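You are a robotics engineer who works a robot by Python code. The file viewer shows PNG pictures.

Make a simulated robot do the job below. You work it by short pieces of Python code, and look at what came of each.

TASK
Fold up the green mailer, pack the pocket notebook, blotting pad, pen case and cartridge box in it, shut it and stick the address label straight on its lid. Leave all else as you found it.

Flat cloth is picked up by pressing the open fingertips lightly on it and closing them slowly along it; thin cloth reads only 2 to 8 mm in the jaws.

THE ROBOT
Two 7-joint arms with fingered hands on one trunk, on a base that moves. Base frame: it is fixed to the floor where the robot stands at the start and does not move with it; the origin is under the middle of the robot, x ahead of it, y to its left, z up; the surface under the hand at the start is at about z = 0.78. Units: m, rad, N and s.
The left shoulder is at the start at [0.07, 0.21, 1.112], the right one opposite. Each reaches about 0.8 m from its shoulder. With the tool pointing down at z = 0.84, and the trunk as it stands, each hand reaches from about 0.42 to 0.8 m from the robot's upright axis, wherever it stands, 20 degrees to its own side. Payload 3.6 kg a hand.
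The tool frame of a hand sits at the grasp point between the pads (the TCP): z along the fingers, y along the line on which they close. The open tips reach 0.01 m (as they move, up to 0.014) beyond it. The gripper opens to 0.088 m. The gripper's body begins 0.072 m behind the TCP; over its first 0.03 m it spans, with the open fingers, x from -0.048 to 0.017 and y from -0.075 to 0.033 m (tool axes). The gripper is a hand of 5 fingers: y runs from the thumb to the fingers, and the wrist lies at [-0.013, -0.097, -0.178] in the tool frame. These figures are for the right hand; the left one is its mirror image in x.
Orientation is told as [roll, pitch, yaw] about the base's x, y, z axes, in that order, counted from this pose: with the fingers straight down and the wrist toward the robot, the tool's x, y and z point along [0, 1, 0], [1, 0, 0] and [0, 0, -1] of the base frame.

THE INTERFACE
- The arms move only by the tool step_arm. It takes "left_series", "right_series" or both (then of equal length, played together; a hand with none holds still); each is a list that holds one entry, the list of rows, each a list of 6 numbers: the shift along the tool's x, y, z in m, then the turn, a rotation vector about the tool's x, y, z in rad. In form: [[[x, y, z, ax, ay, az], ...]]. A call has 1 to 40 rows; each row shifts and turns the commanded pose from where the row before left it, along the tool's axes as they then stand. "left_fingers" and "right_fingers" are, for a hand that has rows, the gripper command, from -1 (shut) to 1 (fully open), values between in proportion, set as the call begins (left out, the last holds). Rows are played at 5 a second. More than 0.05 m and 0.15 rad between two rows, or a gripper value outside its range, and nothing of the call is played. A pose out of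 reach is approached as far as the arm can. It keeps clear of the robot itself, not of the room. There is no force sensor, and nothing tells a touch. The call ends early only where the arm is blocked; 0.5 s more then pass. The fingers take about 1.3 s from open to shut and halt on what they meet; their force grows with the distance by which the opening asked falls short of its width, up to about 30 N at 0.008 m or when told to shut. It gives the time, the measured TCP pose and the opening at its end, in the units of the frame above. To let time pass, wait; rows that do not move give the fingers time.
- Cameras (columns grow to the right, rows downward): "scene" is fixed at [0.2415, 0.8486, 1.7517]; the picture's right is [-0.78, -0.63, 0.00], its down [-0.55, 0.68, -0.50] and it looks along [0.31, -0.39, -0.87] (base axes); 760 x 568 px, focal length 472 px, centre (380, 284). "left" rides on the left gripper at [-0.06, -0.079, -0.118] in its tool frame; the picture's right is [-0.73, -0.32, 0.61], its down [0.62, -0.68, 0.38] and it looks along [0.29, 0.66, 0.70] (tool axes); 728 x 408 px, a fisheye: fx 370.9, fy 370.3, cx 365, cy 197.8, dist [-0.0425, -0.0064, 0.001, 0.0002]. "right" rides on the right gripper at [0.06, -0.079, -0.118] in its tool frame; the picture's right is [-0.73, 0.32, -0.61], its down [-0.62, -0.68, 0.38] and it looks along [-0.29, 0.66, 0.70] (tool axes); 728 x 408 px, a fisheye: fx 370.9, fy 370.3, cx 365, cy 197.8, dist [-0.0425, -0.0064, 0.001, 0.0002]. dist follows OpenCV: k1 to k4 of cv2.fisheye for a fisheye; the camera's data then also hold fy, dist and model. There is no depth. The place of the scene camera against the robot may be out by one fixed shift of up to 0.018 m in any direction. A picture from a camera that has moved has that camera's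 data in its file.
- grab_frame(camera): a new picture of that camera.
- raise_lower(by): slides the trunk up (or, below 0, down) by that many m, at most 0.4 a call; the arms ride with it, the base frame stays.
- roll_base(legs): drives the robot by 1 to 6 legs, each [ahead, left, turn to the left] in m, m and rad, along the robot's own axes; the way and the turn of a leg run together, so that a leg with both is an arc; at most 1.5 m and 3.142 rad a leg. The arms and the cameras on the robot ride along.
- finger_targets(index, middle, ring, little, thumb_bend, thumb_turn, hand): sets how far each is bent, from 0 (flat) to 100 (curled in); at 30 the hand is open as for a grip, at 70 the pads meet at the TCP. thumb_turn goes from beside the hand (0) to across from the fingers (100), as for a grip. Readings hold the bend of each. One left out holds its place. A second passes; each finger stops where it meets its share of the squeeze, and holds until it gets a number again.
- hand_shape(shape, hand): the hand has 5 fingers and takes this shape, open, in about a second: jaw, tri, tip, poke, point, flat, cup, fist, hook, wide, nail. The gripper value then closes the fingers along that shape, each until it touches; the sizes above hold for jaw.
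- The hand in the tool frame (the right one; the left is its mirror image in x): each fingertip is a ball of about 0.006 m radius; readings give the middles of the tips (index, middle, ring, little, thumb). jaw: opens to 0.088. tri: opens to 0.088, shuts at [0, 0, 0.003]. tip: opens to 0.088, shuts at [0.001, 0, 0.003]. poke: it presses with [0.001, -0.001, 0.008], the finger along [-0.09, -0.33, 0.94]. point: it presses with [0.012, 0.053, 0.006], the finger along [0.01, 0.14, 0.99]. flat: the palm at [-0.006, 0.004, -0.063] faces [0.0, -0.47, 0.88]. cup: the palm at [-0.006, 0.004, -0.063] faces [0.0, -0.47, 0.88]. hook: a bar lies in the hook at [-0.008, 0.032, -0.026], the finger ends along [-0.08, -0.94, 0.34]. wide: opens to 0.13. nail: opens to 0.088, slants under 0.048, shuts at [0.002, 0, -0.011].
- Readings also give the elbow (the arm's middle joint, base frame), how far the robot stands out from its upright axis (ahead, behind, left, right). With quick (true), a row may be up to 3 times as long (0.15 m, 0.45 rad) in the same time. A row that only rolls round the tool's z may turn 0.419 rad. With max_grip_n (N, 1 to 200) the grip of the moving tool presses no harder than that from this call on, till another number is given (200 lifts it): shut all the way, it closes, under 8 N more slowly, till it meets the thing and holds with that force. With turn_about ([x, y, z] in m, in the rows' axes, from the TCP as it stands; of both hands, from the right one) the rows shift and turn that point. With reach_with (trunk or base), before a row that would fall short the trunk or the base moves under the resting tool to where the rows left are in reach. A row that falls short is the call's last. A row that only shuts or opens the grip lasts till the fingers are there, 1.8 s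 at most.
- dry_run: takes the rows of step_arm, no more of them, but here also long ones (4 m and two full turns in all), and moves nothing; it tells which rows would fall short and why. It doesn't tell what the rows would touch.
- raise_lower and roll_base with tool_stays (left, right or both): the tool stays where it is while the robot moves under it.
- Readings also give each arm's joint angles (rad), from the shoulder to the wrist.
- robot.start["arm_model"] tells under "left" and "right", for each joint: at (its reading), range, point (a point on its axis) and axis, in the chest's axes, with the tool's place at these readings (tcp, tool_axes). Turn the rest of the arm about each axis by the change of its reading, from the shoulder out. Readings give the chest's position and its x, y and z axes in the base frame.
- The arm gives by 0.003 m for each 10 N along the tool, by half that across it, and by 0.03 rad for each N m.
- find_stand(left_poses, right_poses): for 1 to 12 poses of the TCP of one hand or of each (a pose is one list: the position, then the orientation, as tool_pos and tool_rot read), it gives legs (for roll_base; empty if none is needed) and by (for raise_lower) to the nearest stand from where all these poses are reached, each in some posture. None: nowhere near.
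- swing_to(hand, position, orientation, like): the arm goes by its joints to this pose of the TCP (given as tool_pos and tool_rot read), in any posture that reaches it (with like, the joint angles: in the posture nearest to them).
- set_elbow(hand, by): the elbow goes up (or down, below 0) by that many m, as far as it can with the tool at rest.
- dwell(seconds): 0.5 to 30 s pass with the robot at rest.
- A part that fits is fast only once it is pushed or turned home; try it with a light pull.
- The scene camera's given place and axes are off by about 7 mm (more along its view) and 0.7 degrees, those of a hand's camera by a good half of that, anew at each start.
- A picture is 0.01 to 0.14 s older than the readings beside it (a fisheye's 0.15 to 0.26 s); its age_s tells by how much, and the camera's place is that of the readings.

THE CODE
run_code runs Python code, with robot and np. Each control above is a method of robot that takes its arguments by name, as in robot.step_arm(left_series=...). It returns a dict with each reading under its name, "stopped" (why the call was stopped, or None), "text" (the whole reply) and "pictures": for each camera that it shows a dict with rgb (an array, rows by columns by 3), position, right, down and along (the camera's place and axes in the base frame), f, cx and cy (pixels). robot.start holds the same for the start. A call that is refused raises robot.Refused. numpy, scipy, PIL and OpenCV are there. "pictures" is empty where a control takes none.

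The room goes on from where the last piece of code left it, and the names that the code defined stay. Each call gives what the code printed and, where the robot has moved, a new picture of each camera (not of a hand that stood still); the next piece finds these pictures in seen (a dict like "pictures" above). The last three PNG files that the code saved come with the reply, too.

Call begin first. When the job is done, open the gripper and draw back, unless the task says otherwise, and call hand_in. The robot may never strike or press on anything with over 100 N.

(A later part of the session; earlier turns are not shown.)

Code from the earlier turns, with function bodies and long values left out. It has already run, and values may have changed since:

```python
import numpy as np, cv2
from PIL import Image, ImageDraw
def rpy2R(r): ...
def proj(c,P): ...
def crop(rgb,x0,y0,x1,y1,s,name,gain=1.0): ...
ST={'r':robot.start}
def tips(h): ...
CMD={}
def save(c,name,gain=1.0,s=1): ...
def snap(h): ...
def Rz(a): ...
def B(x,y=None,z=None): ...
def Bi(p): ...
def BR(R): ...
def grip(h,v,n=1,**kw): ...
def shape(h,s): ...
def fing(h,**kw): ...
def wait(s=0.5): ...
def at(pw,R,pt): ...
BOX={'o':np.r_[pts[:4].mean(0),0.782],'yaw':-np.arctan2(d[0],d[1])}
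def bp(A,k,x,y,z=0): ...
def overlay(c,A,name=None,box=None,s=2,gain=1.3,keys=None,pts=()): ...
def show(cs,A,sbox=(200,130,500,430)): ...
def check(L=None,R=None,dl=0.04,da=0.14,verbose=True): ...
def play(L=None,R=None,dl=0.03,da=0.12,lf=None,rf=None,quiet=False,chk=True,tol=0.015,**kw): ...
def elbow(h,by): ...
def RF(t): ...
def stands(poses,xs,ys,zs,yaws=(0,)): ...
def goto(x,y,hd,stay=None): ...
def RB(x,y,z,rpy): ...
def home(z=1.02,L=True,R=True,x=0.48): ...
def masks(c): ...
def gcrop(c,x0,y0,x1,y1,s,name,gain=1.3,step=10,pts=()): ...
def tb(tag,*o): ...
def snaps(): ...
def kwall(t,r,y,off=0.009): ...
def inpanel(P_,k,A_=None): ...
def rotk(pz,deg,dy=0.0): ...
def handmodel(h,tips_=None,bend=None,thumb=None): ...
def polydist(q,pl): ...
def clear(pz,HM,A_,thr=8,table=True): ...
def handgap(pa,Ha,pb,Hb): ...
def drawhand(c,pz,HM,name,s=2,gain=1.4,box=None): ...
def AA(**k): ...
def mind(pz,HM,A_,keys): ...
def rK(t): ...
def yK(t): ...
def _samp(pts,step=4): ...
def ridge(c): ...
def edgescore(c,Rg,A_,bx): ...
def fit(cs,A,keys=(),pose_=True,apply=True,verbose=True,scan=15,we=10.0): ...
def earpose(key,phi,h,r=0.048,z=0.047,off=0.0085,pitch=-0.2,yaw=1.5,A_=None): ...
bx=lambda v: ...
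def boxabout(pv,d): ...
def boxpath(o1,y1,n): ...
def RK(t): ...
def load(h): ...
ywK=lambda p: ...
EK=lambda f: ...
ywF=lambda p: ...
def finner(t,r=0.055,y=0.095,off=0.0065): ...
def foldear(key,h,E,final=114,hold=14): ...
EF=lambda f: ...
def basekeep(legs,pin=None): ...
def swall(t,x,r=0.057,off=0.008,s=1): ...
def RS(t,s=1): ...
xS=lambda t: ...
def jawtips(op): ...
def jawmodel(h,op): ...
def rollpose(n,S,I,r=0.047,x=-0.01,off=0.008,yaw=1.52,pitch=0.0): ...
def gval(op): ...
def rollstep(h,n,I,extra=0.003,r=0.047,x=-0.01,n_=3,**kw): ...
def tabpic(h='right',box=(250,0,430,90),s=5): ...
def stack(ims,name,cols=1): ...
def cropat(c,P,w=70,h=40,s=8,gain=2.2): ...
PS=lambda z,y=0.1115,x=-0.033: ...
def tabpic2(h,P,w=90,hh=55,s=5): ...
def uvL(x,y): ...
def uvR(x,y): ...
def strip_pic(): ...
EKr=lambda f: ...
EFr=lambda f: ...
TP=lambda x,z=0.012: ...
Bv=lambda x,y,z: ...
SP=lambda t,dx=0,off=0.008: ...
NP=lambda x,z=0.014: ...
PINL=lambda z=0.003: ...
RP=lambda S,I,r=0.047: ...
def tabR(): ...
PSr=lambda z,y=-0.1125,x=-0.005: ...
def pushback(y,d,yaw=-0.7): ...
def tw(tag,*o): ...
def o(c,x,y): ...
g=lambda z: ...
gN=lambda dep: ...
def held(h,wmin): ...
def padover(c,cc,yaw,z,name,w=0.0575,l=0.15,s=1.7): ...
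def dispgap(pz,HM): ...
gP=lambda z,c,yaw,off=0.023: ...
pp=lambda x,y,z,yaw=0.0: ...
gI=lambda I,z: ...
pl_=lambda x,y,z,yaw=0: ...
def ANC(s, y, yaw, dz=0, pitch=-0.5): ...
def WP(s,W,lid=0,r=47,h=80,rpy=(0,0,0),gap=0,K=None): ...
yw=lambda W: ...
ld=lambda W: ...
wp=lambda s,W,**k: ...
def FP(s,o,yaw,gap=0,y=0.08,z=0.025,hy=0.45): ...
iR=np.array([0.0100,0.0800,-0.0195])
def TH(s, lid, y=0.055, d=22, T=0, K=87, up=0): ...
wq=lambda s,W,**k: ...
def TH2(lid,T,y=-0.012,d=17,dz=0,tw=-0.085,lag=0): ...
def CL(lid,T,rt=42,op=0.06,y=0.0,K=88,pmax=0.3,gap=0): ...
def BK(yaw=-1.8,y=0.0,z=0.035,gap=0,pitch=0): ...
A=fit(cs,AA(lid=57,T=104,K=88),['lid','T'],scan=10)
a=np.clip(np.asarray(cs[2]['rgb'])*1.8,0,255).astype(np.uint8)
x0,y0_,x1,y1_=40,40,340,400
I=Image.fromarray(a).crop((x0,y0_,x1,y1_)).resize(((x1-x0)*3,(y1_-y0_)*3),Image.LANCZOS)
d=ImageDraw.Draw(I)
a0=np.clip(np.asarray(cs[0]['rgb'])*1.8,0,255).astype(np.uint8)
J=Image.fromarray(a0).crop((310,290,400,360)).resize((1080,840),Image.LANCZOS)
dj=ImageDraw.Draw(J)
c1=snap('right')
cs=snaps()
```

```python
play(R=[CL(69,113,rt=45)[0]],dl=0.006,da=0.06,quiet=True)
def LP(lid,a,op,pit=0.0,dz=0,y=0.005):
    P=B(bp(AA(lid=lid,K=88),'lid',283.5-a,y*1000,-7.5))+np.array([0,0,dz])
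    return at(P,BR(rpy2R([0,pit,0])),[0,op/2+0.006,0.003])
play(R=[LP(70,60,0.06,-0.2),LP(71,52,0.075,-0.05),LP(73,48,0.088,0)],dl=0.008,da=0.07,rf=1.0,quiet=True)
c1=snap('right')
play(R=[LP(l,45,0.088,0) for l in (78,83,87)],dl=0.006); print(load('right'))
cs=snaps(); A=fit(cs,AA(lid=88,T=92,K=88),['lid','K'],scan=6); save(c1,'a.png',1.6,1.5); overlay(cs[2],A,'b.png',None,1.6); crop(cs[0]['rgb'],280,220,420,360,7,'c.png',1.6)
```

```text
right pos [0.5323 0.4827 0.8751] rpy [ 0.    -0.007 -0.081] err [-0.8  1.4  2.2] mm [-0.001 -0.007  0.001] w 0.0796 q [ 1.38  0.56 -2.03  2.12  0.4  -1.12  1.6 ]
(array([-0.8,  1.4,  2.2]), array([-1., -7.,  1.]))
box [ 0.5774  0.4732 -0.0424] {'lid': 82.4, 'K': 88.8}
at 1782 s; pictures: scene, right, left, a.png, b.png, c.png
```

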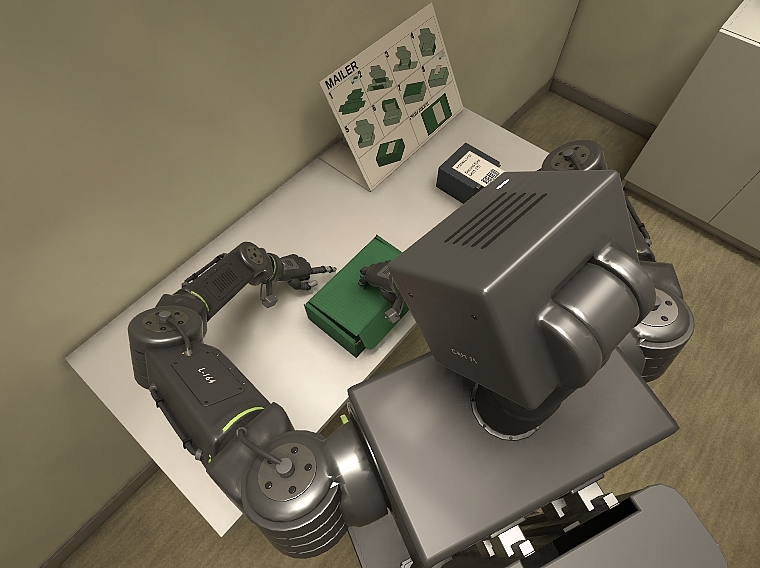

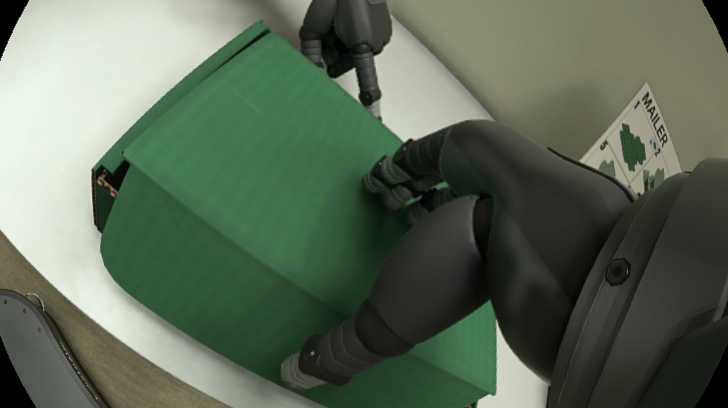

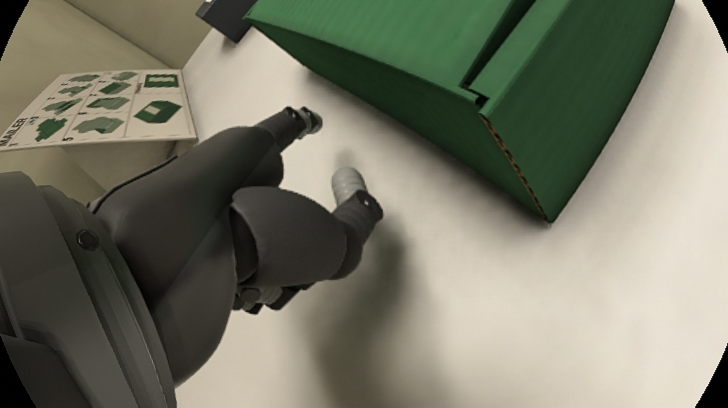

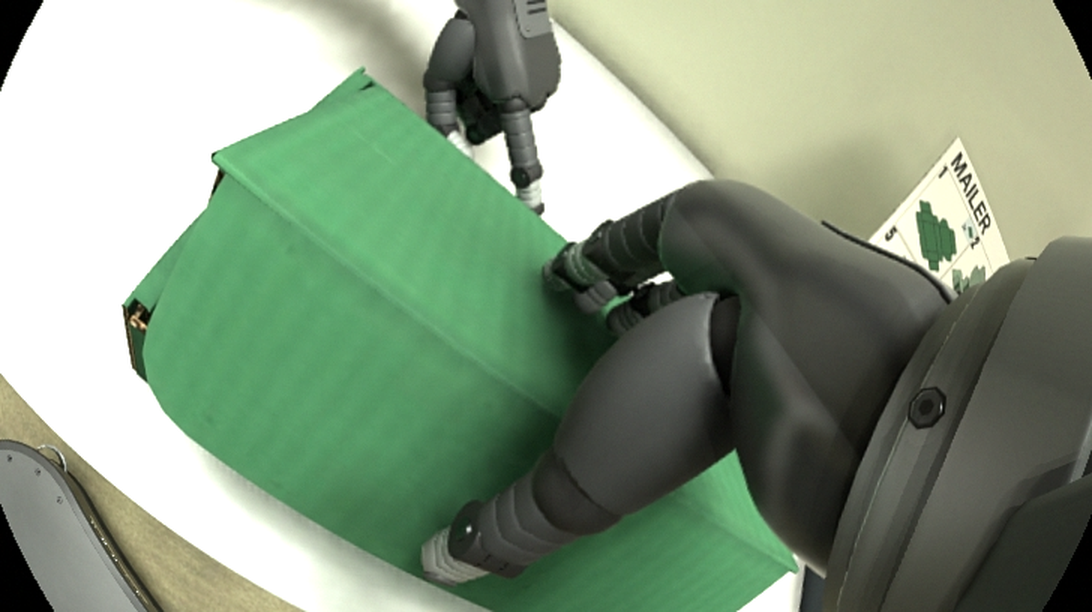

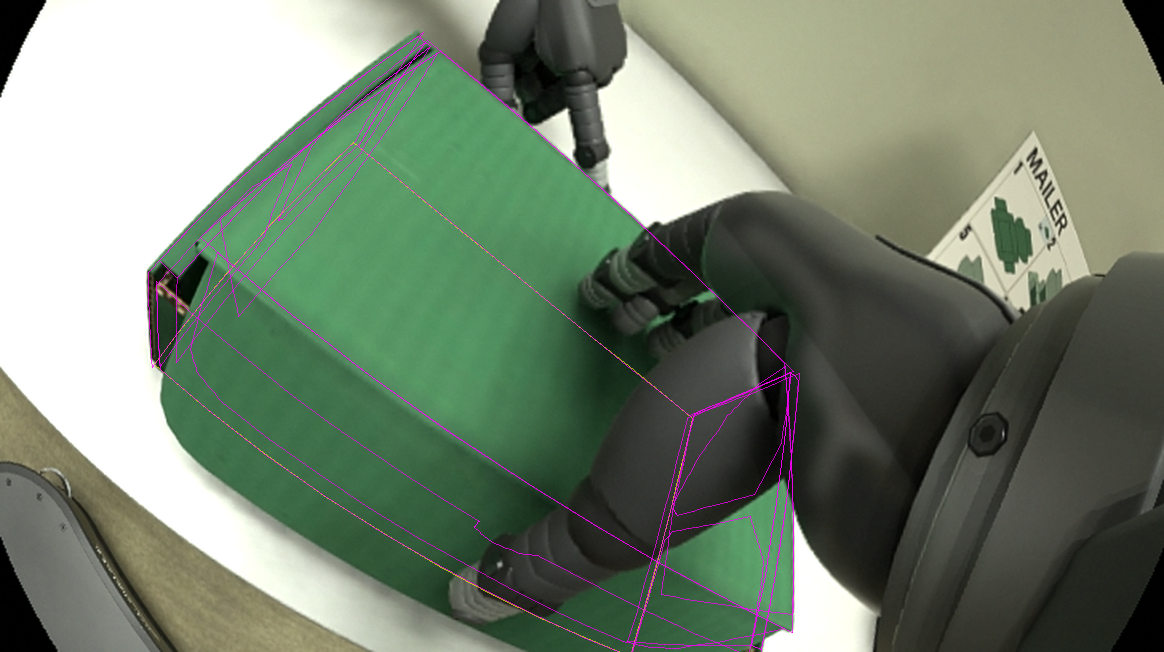

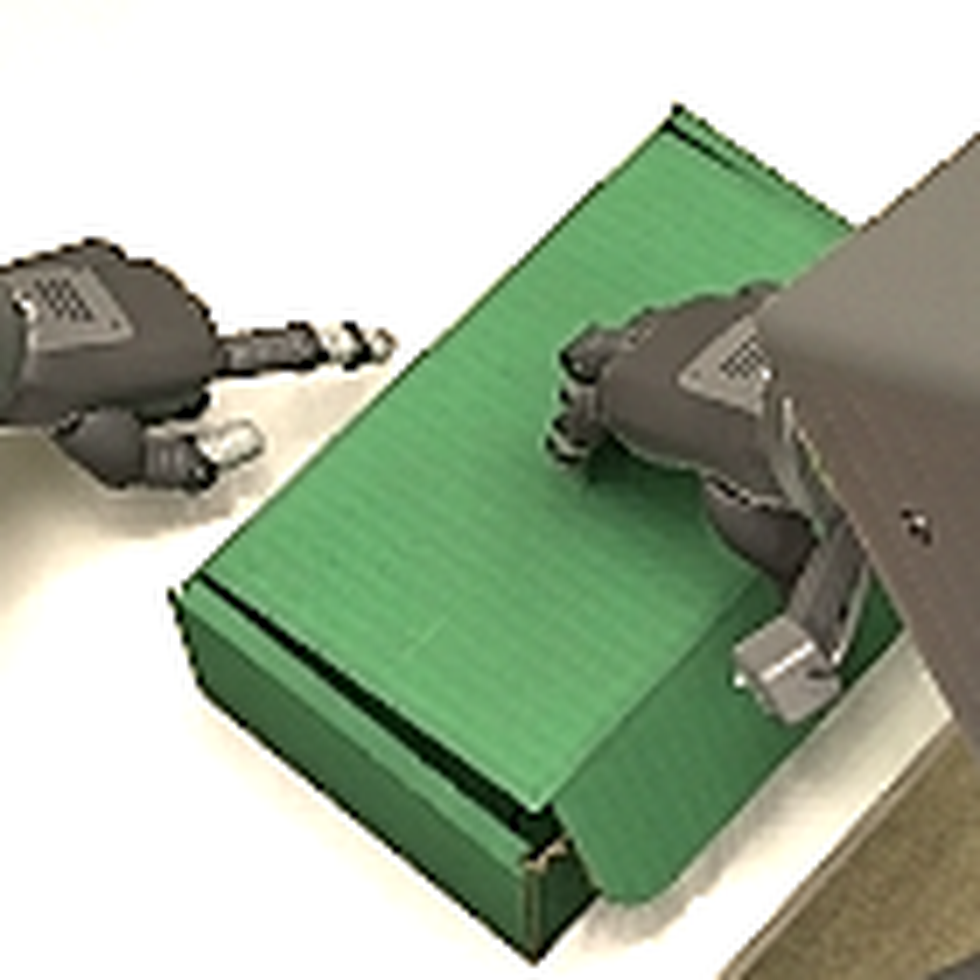

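```python
p,R=CMD['right']
play(R=[(p+np.array([0.004,0,0.03]),R),(p+np.array([0.012,0,0.07]),R),(p+np.array([0.012,0,0.11]),R)],dl=0.012)
grip('right',gval(0.06),2)
cs=snaps(); A=fit(cs,AA(lid=58,T=65,K=88),['lid','T'],scan=15); A=fit(cs,A,['lid','T','K','F'],scan=6); show(cs,A); print(np.round(Bi(tips('left')[0])*1000,1))
```

```text
right pos [0.5449 0.482  0.9828] rpy [ 0.     0.003 -0.082] err [-0.2  0.7 -0.1] mm [ 0.     0.003 -0.   ] w 0.0794 q [ 1.62  0.6  -1.9   2.25  0.74 -1.19  1.5 ]
box [ 0.5774  0.4736 -0.0424] {'lid': 62.4, 'T': 66.8}
box [ 0.5774  0.4736 -0.0424] {'lid': 62.4, 'T': 66.8, 'K': 88.0, 'F': 89.4}
[103.8  -1.2  32.7]
at 1789 s; pictures: scene, right, a.png, b.png, c.png
```

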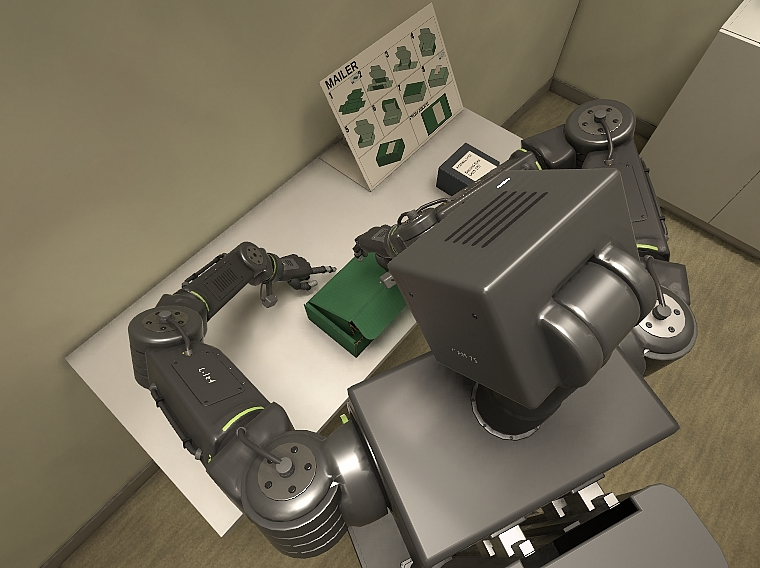

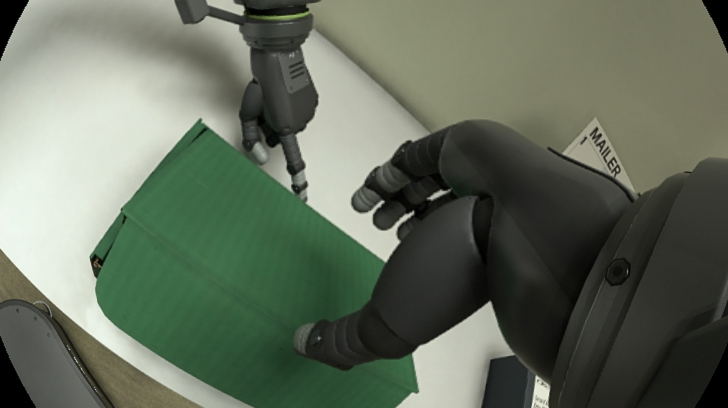

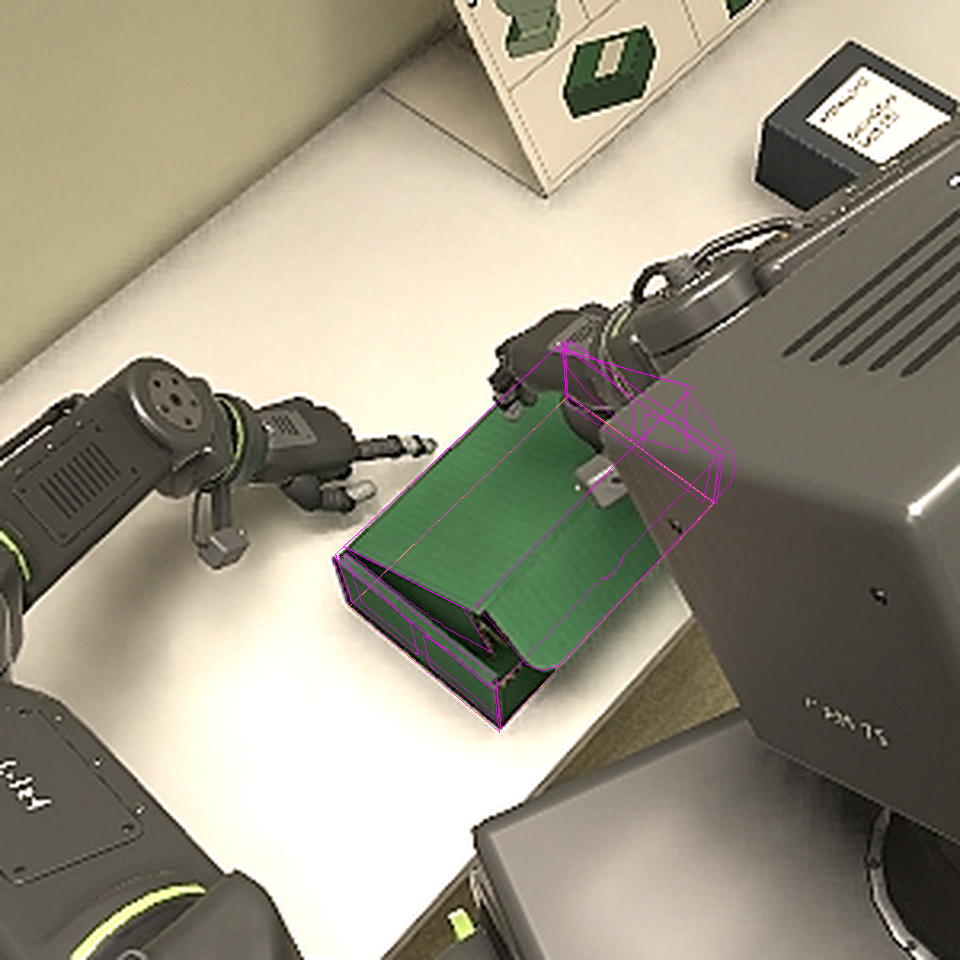

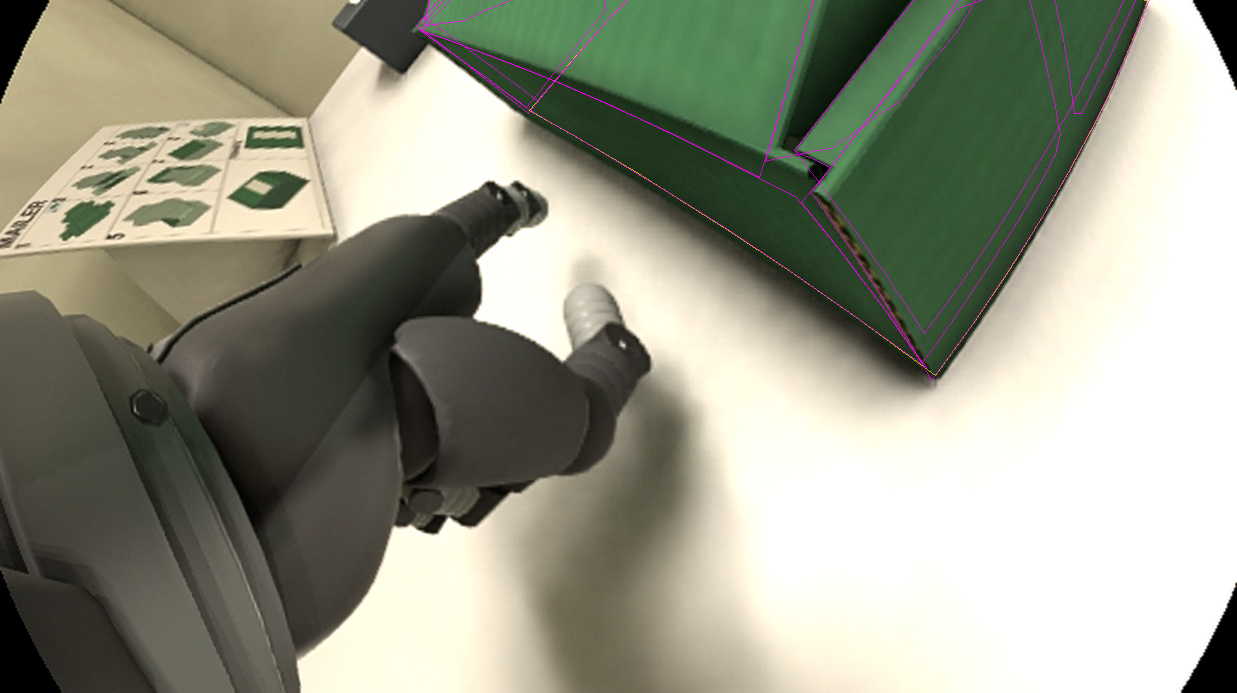

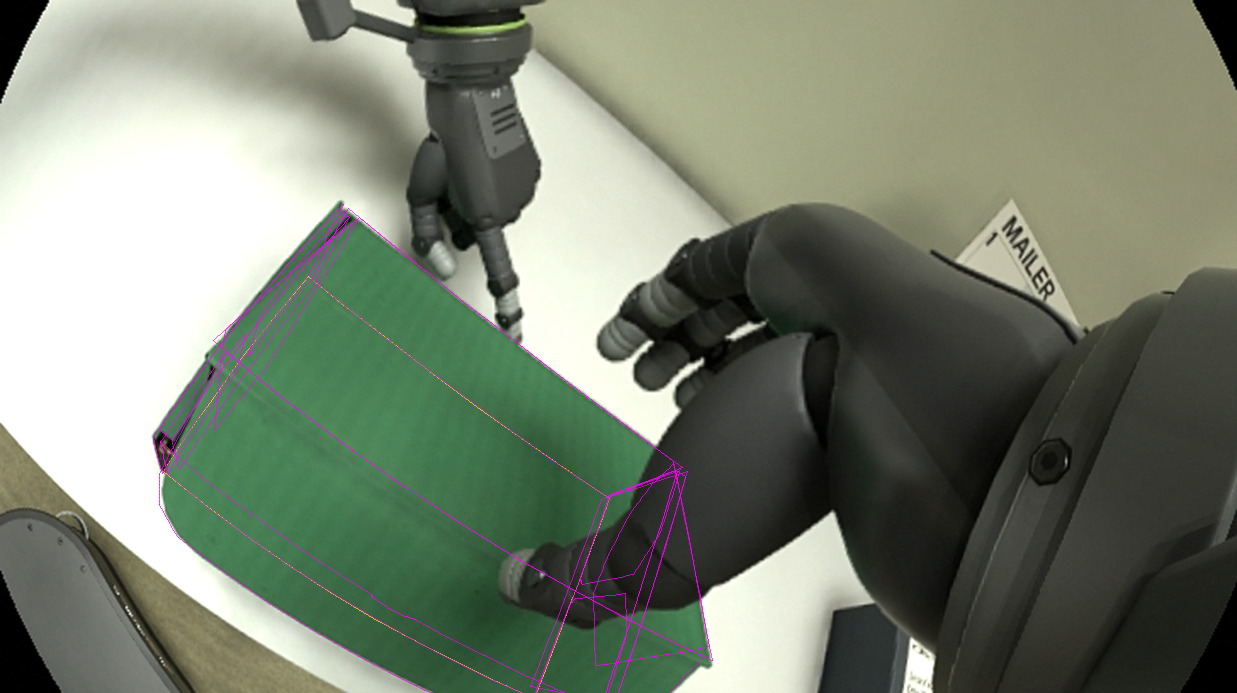

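```python
A=fit(cs,AA(lid=59,K=91),['lid','T','K'],scan=4)
goto(0.12,0.705,-0.462,stay='both')
play(L=[BK(-1.85,gap=-0.001)],dl=0.008)
shape('right','point'); fing('right',index=0); HR=handmodel('right')
def LF(lid,T,s=15,gap=0,yaw=0.0):
    E=bp(AA(lid=lid,T=T),'T',349,0,0); u=np.array([0.788,0,-0.616]); n=np.array([0.616,0,0.788])
    return at(B(E-(0.0085+gap)*n+s/1000*u),BR(rpy2R([0,0,yaw])),iR)
l0=A['lid']
pr=[at(B(-0.13,0,0.19),BR(rpy2R([0,0,0])),iR),LF(l0,67,-15,0.014),LF(l0,67,10,0.008)]
for q in pr: print(np.round(Bi(q[0]+q[1]@iR)*1000),clear(q,HR,A,thr=20))
for l,t,s in ((l0,67,12),(50,65,18),(38,62,22),(24,60,22)): print(clear(LF(l,t,s),HR,AA(lid=l,T=t),thr=15))
check(R=pr+[LF(24,60,22)])
```

```text
box [ 0.5797  0.4736 -0.0274] {'lid': 59.5, 'T': 69.5, 'K': 91.0}
 [0.1181, 0.6999, -0.465]
left pos [0.6928 0.5467 0.7957] rpy [ 0.    -0.006 -1.874] err [-0.1  1.2  0.4] mm [-0.006  0.002  0.003] w 0.04 q [ 1.2   0.42 -1.84  0.86  2.35 -0.76 -1.43]
[-130.    0.  190.] []
[-129.    0.   93.] []
[-106.   -0.   82.] ['T:index 11']
['T:index 3']
['T:index 3']
['T:index 2']
['T:index 2']
check 13 {'right hand would fall short': 'row 5 (row 5: joint 4 at its end (1 is at the shoulder); short by 0.037 m and 0.017 rad; another posture of the arm reaches the last pose; with reach_with the robot looks for a place from which the rows are in reach)'}
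at 1795 s; pictures: scene, right, left
```

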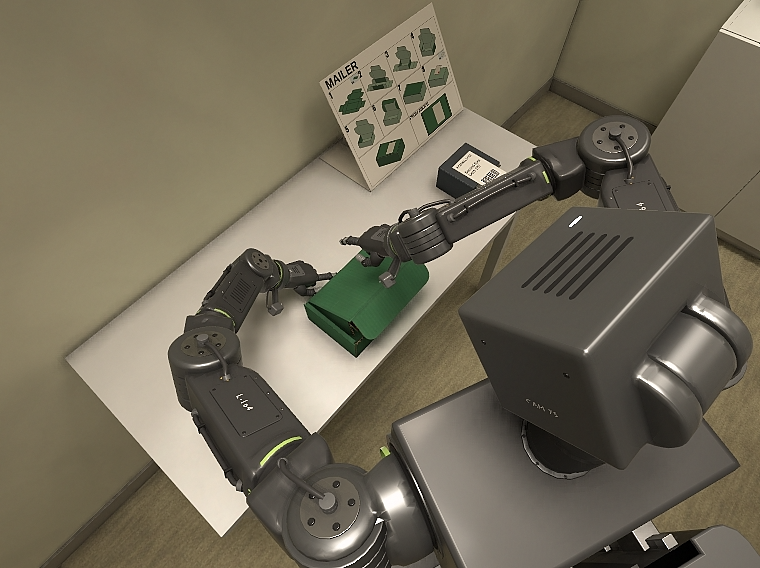

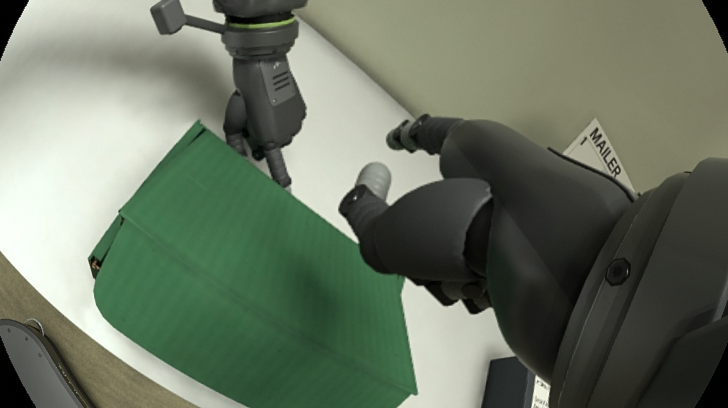

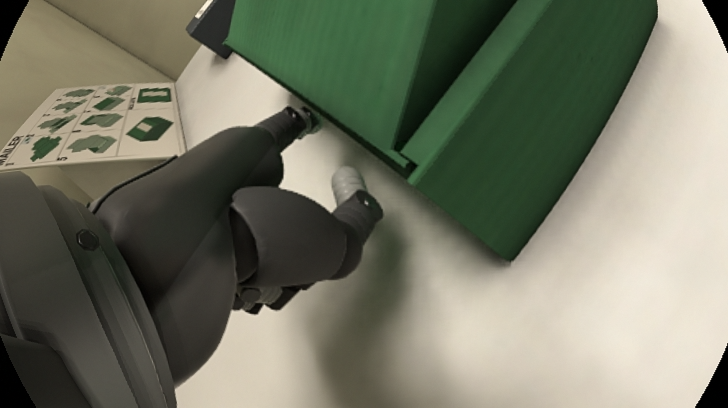

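```python
print(ST['r']['right_fingertips'][0],ST['r']['right_bend'])
wait(0.5); print(ST['r']['right_fingertips'][0])
iR=np.array(ST['r']['right_fingertips'][0]); HR=handmodel('right')
def LF(lid,T,s=15,gap=0,yaw=0.4,y=-0.06):
    E=bp(AA(lid=lid,T=T),'T',349,y*1000,0); u=Rz(yaw)@np.array([0.788,0,-0.616]); n=np.array([-u[2],0,u[0]]); n/=np.linalg.norm(n)
    return at(B(E-(0.007+gap)*n+s/1000*u),BR(rpy2R([0,0,yaw])),iR)
pr=[at(B(-0.10,-0.07,0.18),BR(rpy2R([0,0,0.4])),iR),at(B(-0.125,-0.07,0.125),BR(rpy2R([0,0,0.4])),iR),LF(l0,68,-12,0.014),LF(l0,68,10,0.008)]
for q in pr: print(np.round(Bi(q[0]+q[1]@iR)*1000),clear(q,HR,A,thr=20))
for l,t,s in ((l0,68,12),(50,65,18),(38,62,22),(24,60,22)): print(clear(LF(l,t,s),HR,AA(lid=l,T=t),thr=15))
check(R=pr+[LF(24,60,22)])
```

```text
[0.0089, 0.0781, -0.0177] [3.0, 100.0, 98.0, 100.0, 100.0, 87.0]
[0.0099, 0.081, -0.0212]
[-100.  -70.  180.] []
[-125.  -70.  125.] []
[-125.  -64.   92.] ['T:index 17']
[-106.  -57.   83.] ['T:index 8']
['T:index -0']
['T:index 0']
['T:index -0']
['T:index -0']
check 13 ok
at 1796 s; pictures: scene
```

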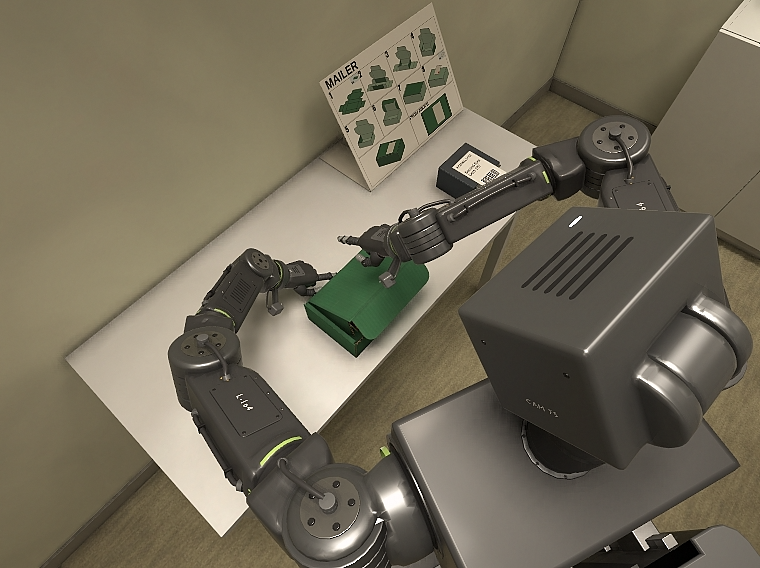

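```python
play(R=pr,dl=0.02)
play(R=[LF(l,t,s) for l,t,s in ((l0,68,12),(50,65,18),(38,62,22),(30,61,22),(22,60,22))],dl=0.01)
cs=snaps(); A=fit(cs,AA(lid=24,T=60),['lid','T'],scan=12); show(cs,A)
```

```text
right pos [0.4005 0.3811 0.843 ] rpy [ 0.    -0.003  0.374] err [-0.3  0.2 -0.6] mm [ 0.001 -0.003  0.001] w 0.0402 q [ 1.3   1.06 -2.06  2.12  0.49 -0.5   0.8 ]
right pos [0.4686 0.3829 0.9518] rpy [-0.001 -0.001  0.374] err [0.4 0.2 0.8] mm [-0.001 -0.001  0.001] w 0.0481 q [ 1.68  0.95 -2.07  2.13  1.02 -0.6   0.6 ]
box [ 0.5797  0.4713 -0.0049] {'lid': 19.5, 'T': 65.6}
at 1805 s; pictures: scene, right, a.png, b.png, c.png
```

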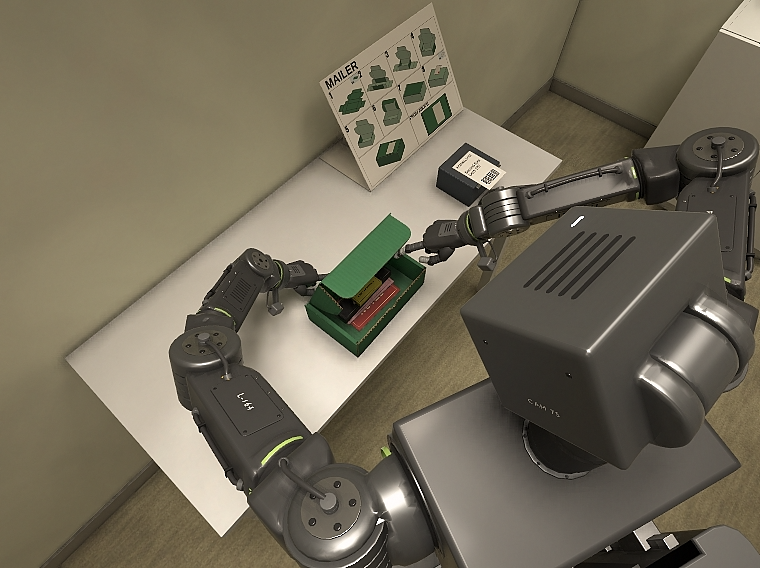

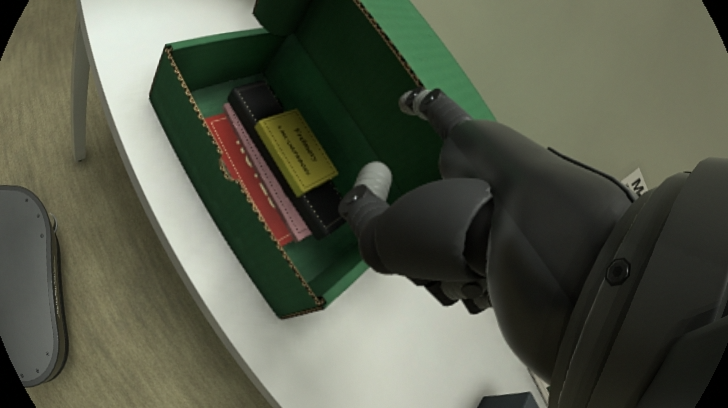

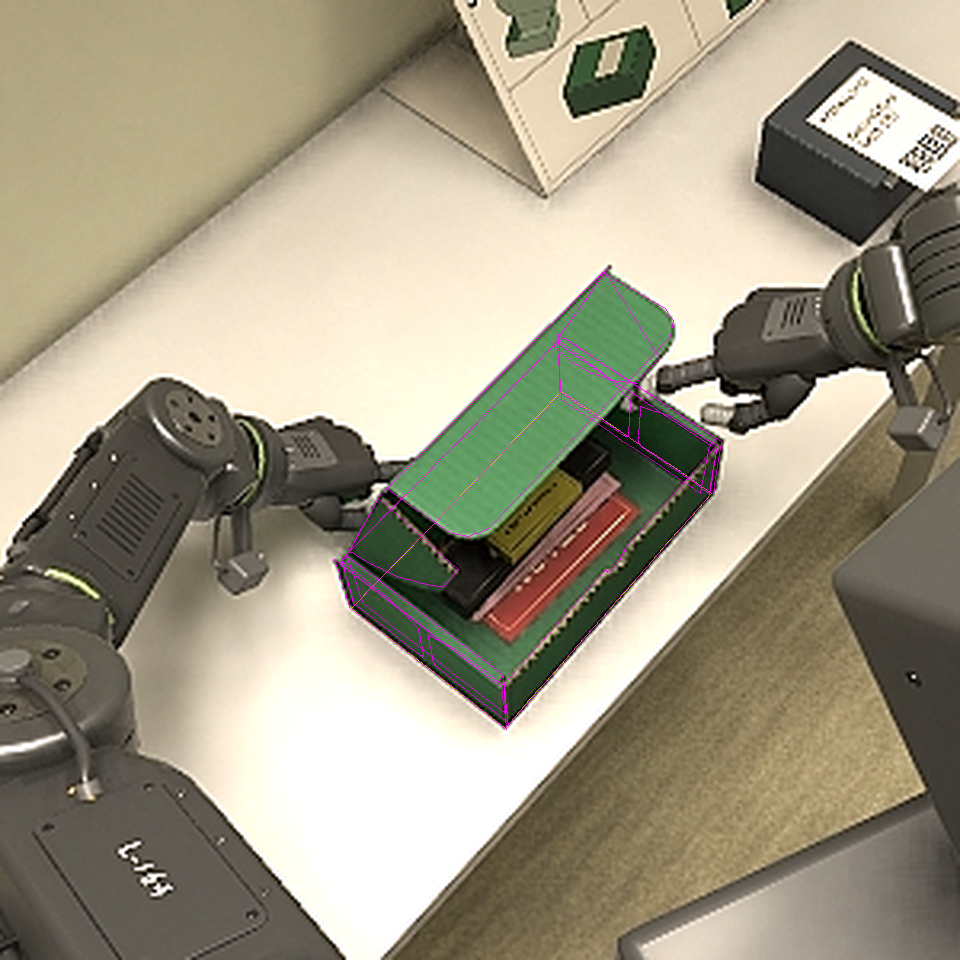

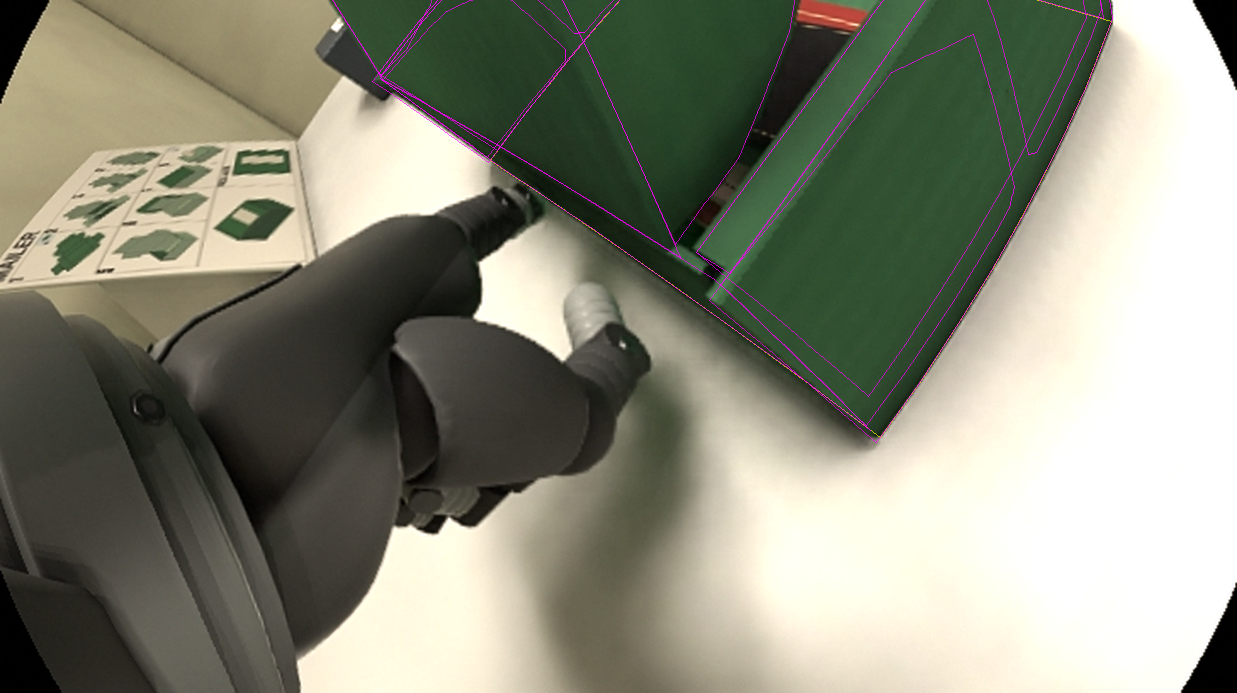

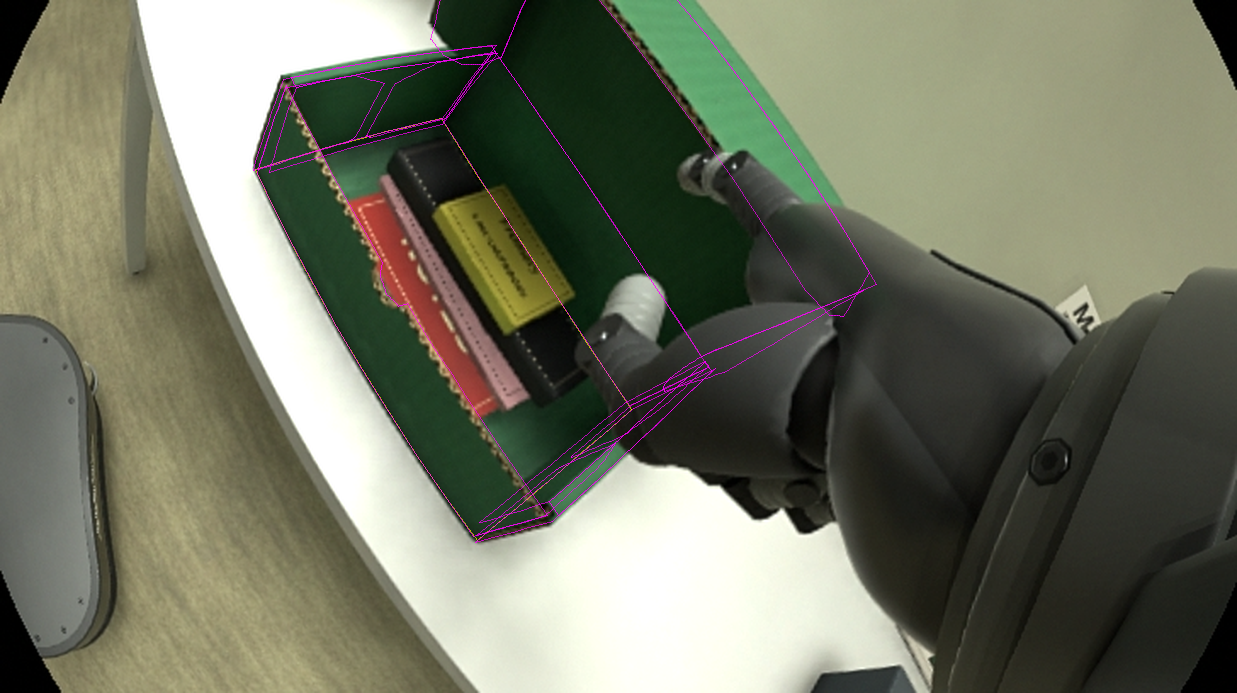

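```python
wait(5)
play(R=[LF(l,t,s) for l,t,s in ((30,62,20),(40,64,16),(50,66,12))]+[LF(52,66,-15,0.012)],dl=0.012)
cs=snaps(); A=fit(cs,AA(lid=34,T=66),['lid','T'],scan=15); A=fit(cs,A,['lid','T','K','F'],scan=4); show(cs,A);  print(np.round(Bi(tips('left')[0])*1000,1))
```

```text
right pos [0.3868 0.3681 0.8818] rpy [ 0.    -0.006  0.392] err [0.6 1.1 1.6] mm [ 0.002 -0.006 -0.003] w 0.0394 q [ 1.46  1.16 -2.13  2.21  0.66 -0.5   0.64]
box [ 0.5789  0.4706 -0.0086] {'lid': 26.5, 'T': 76.9}
box [ 0.5789  0.4706 -0.0086] {'lid': 26.5, 'T': 76.9, 'K': 91.0, 'F': 89.0}
[79.7  1.3 32.3]
at 1813 s; pictures: scene, right, a.png, b.png, c.png
```

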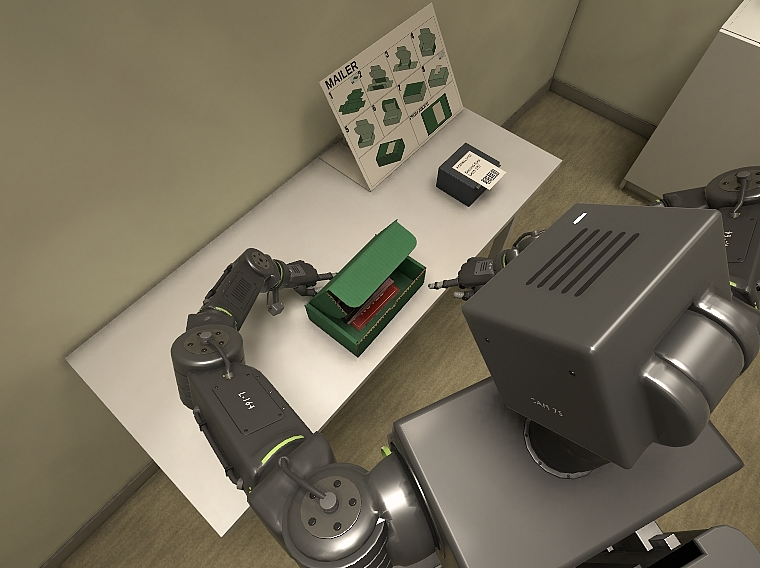

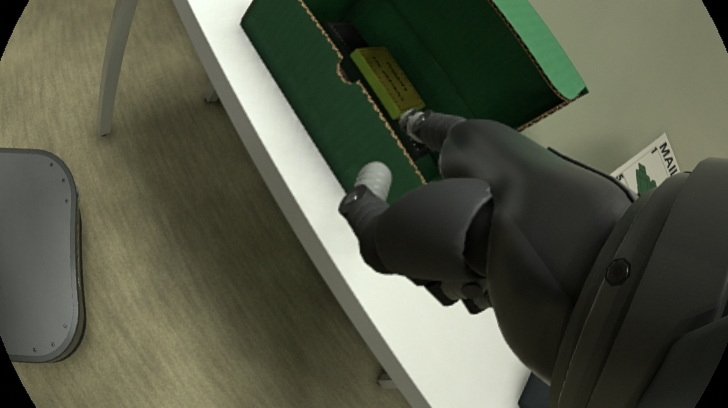

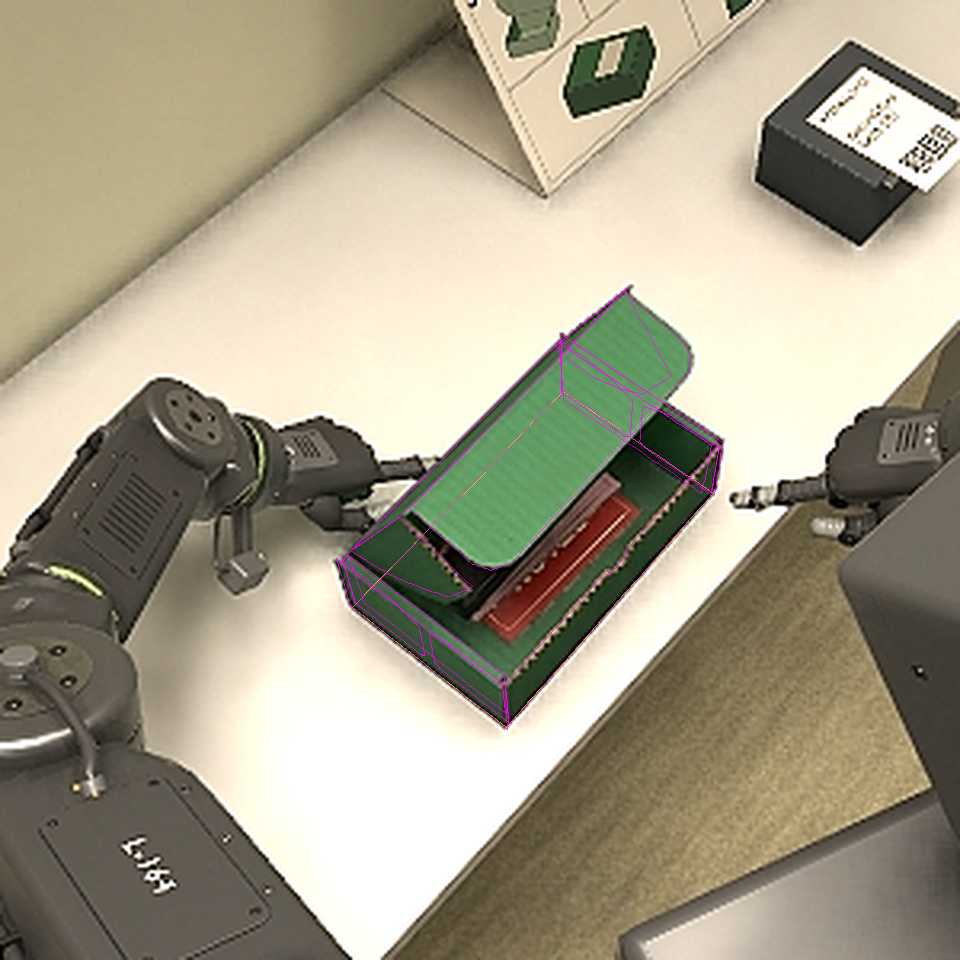

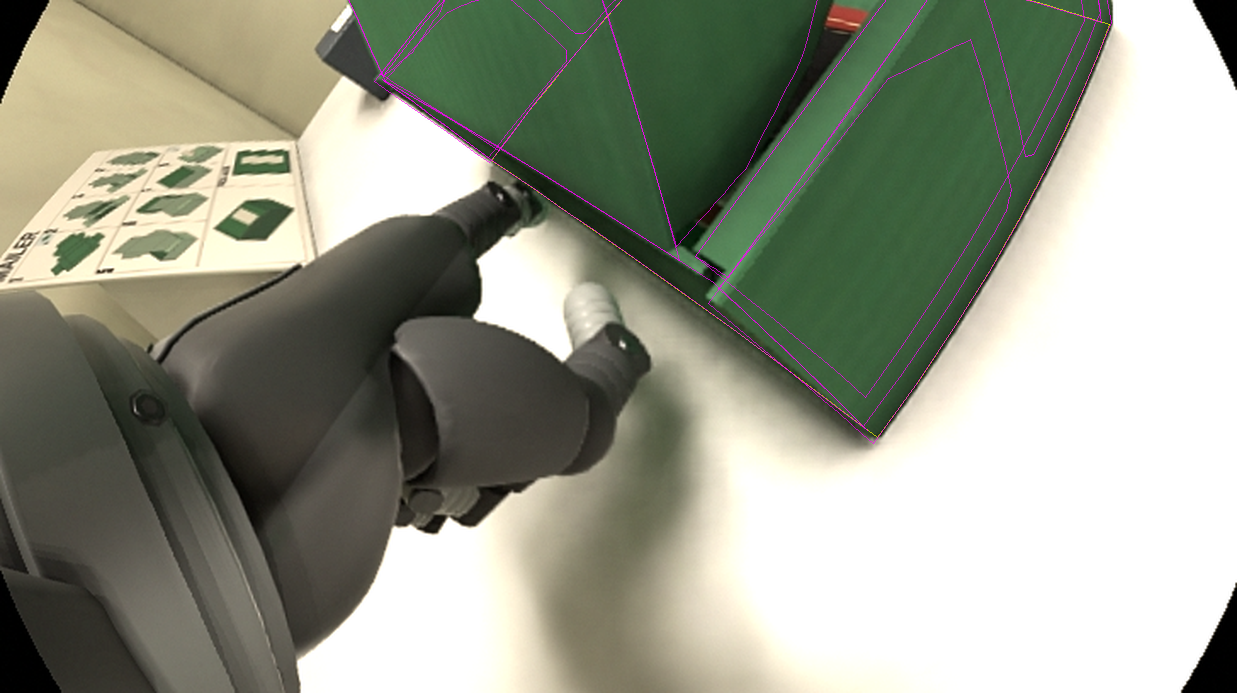

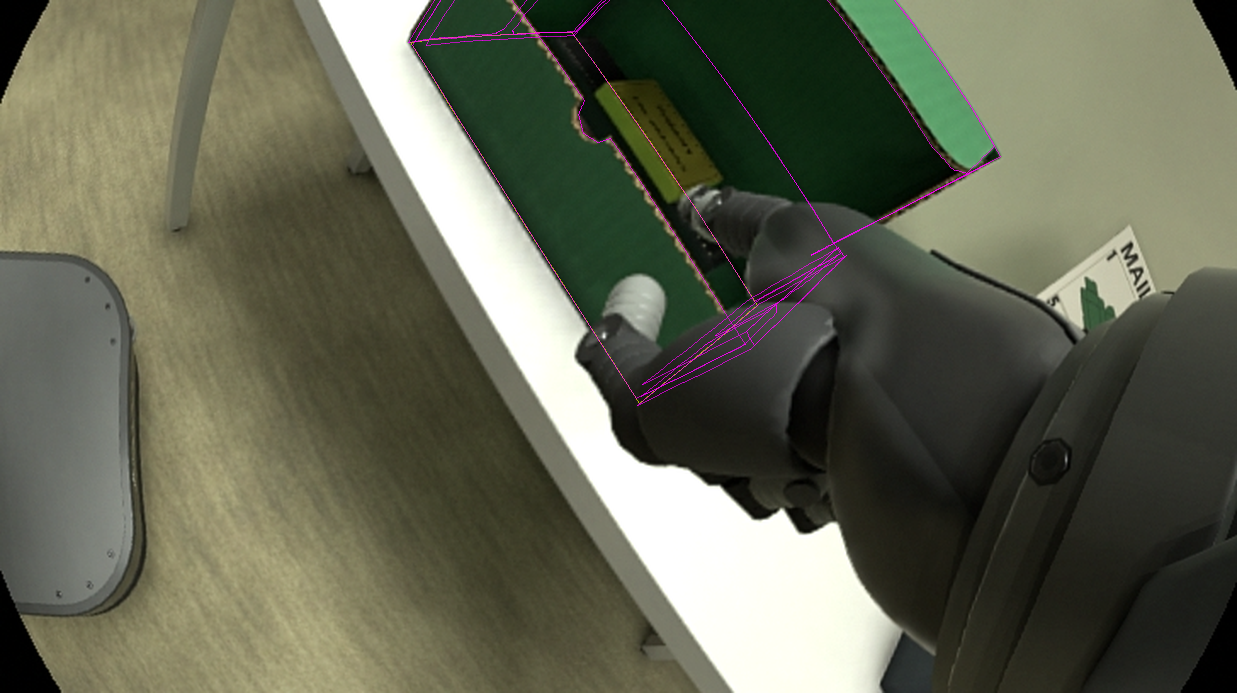

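```python
play(R=[(B(-0.12,-0.08,0.20),BR(rpy2R([0,0.0,0.3]))),(B(-0.05,-0.04,0.25),BR(rpy2R([0,0.15,0.1])))],dl=0.025)
shape('right','jaw'); grip('right',gval(0.056),2)
kw=dict(op=0.056,K=89)
path=[(28.5,77,41),(35,85,41),(42,94,41),(47,103,41),(51,111,41),(54,115,41),(60,115,41),(66,114,40),(72,112,38)]
HRj=jawmodel('right',0.056)
for l,t,r_ in path:
    pz,a,pit=CL(l,t,rt=r_,**kw); print(l,t,round(a),round(pit,2),np.round(Bi(pz[0]+pz[1]@[0,-0.034,0.002])*1000),np.round(Bi(pz[0]+pz[1]@[0,0.034,0.002])*1000))
play(R=[CL(28.5,77,rt=41,gap=25,**kw)[0],CL(28.5,77,rt=41,gap=4,**kw)[0]],dl=0.02)
play(R=[CL(l,t,rt=r_,**kw)[0] for l,t,r_ in path],dl=0.009,da=0.07); print(load('right'))
cs=snaps(); save(cs[2],'b.png',1.6,1.5); crop(cs[0]['rgb'],290,230,440,370,7,'c.png',1.6)
A1=fit(cs,AA(lid=73,T=106,K=89),['lid'],scan=5,pose_=False); print(inpanel(tips('right')[:3],'lid',A1),bp(A1,'T',349,0,0))
```

```text
right pos [0.5298 0.4322 1.0339] rpy [-0.002  0.15   0.09 ] err [1.2 1.2 1.9] mm [-0.002 -0.    -0.001] w 0.0397 q [ 1.82  0.63 -1.9   1.99  1.28 -0.99  0.92]
28.5 77 34 0.3 [-34.   0. 193.] [ 31.   0. 173.]
35 85 37 0.2 [-45.   0. 175.] [ 21.   0. 161.]
42 94 43 0.05 [-54.  -0. 154.] [ 14.  -0. 151.]
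47 103 49 -0.04 [-56.   0. 138.] [ 12.  -0. 141.]
51 111 55 -0.1 [-55.  -0. 126.] [ 13.  -0. 132.]
54 115 59 -0.13 [-55.  -0. 118.] [ 12.   0. 127.]
60 115 59 -0.24 [-59.   0. 104.] [  7.   0. 120.]
66 114 58 -0.33 [-63.   0.  91.] [  2.   0. 113.]
72 112 58 -0.4 [-65.  -0.  79.] [ -3.  -0. 106.]
right pos [0.5776 0.4693 0.9725] rpy [ 0.     0.299 -0.006] err [ 0.2 -1.3  1.4] mm [-0.    -0.001  0.003] w 0.0553 q [ 1.68  0.34 -1.92  1.64  1.36 -1.03  0.94]
right pos [0.5431 0.4719 0.8793] rpy [ 0.006 -0.403 -0.004] err [-1.   1.   2.7] mm [ 0.006 -0.001  0.007] w 0.0536 q [ 1.22  0.6  -1.98  1.99 -0.18 -0.99  1.74]
(array([-1. ,  1. ,  2.7]), array([ 6., -1.,  7.]))
box [ 0.5789  0.4706 -0.0086] {'lid': 71.8}
[[226.   7.  -9.]
 [226.  -8.  -9.]
 [228. -22. -11.]] [-0.0633  0.      0.053 ]
at 1826 s; pictures: scene, right, b.png, c.png
```

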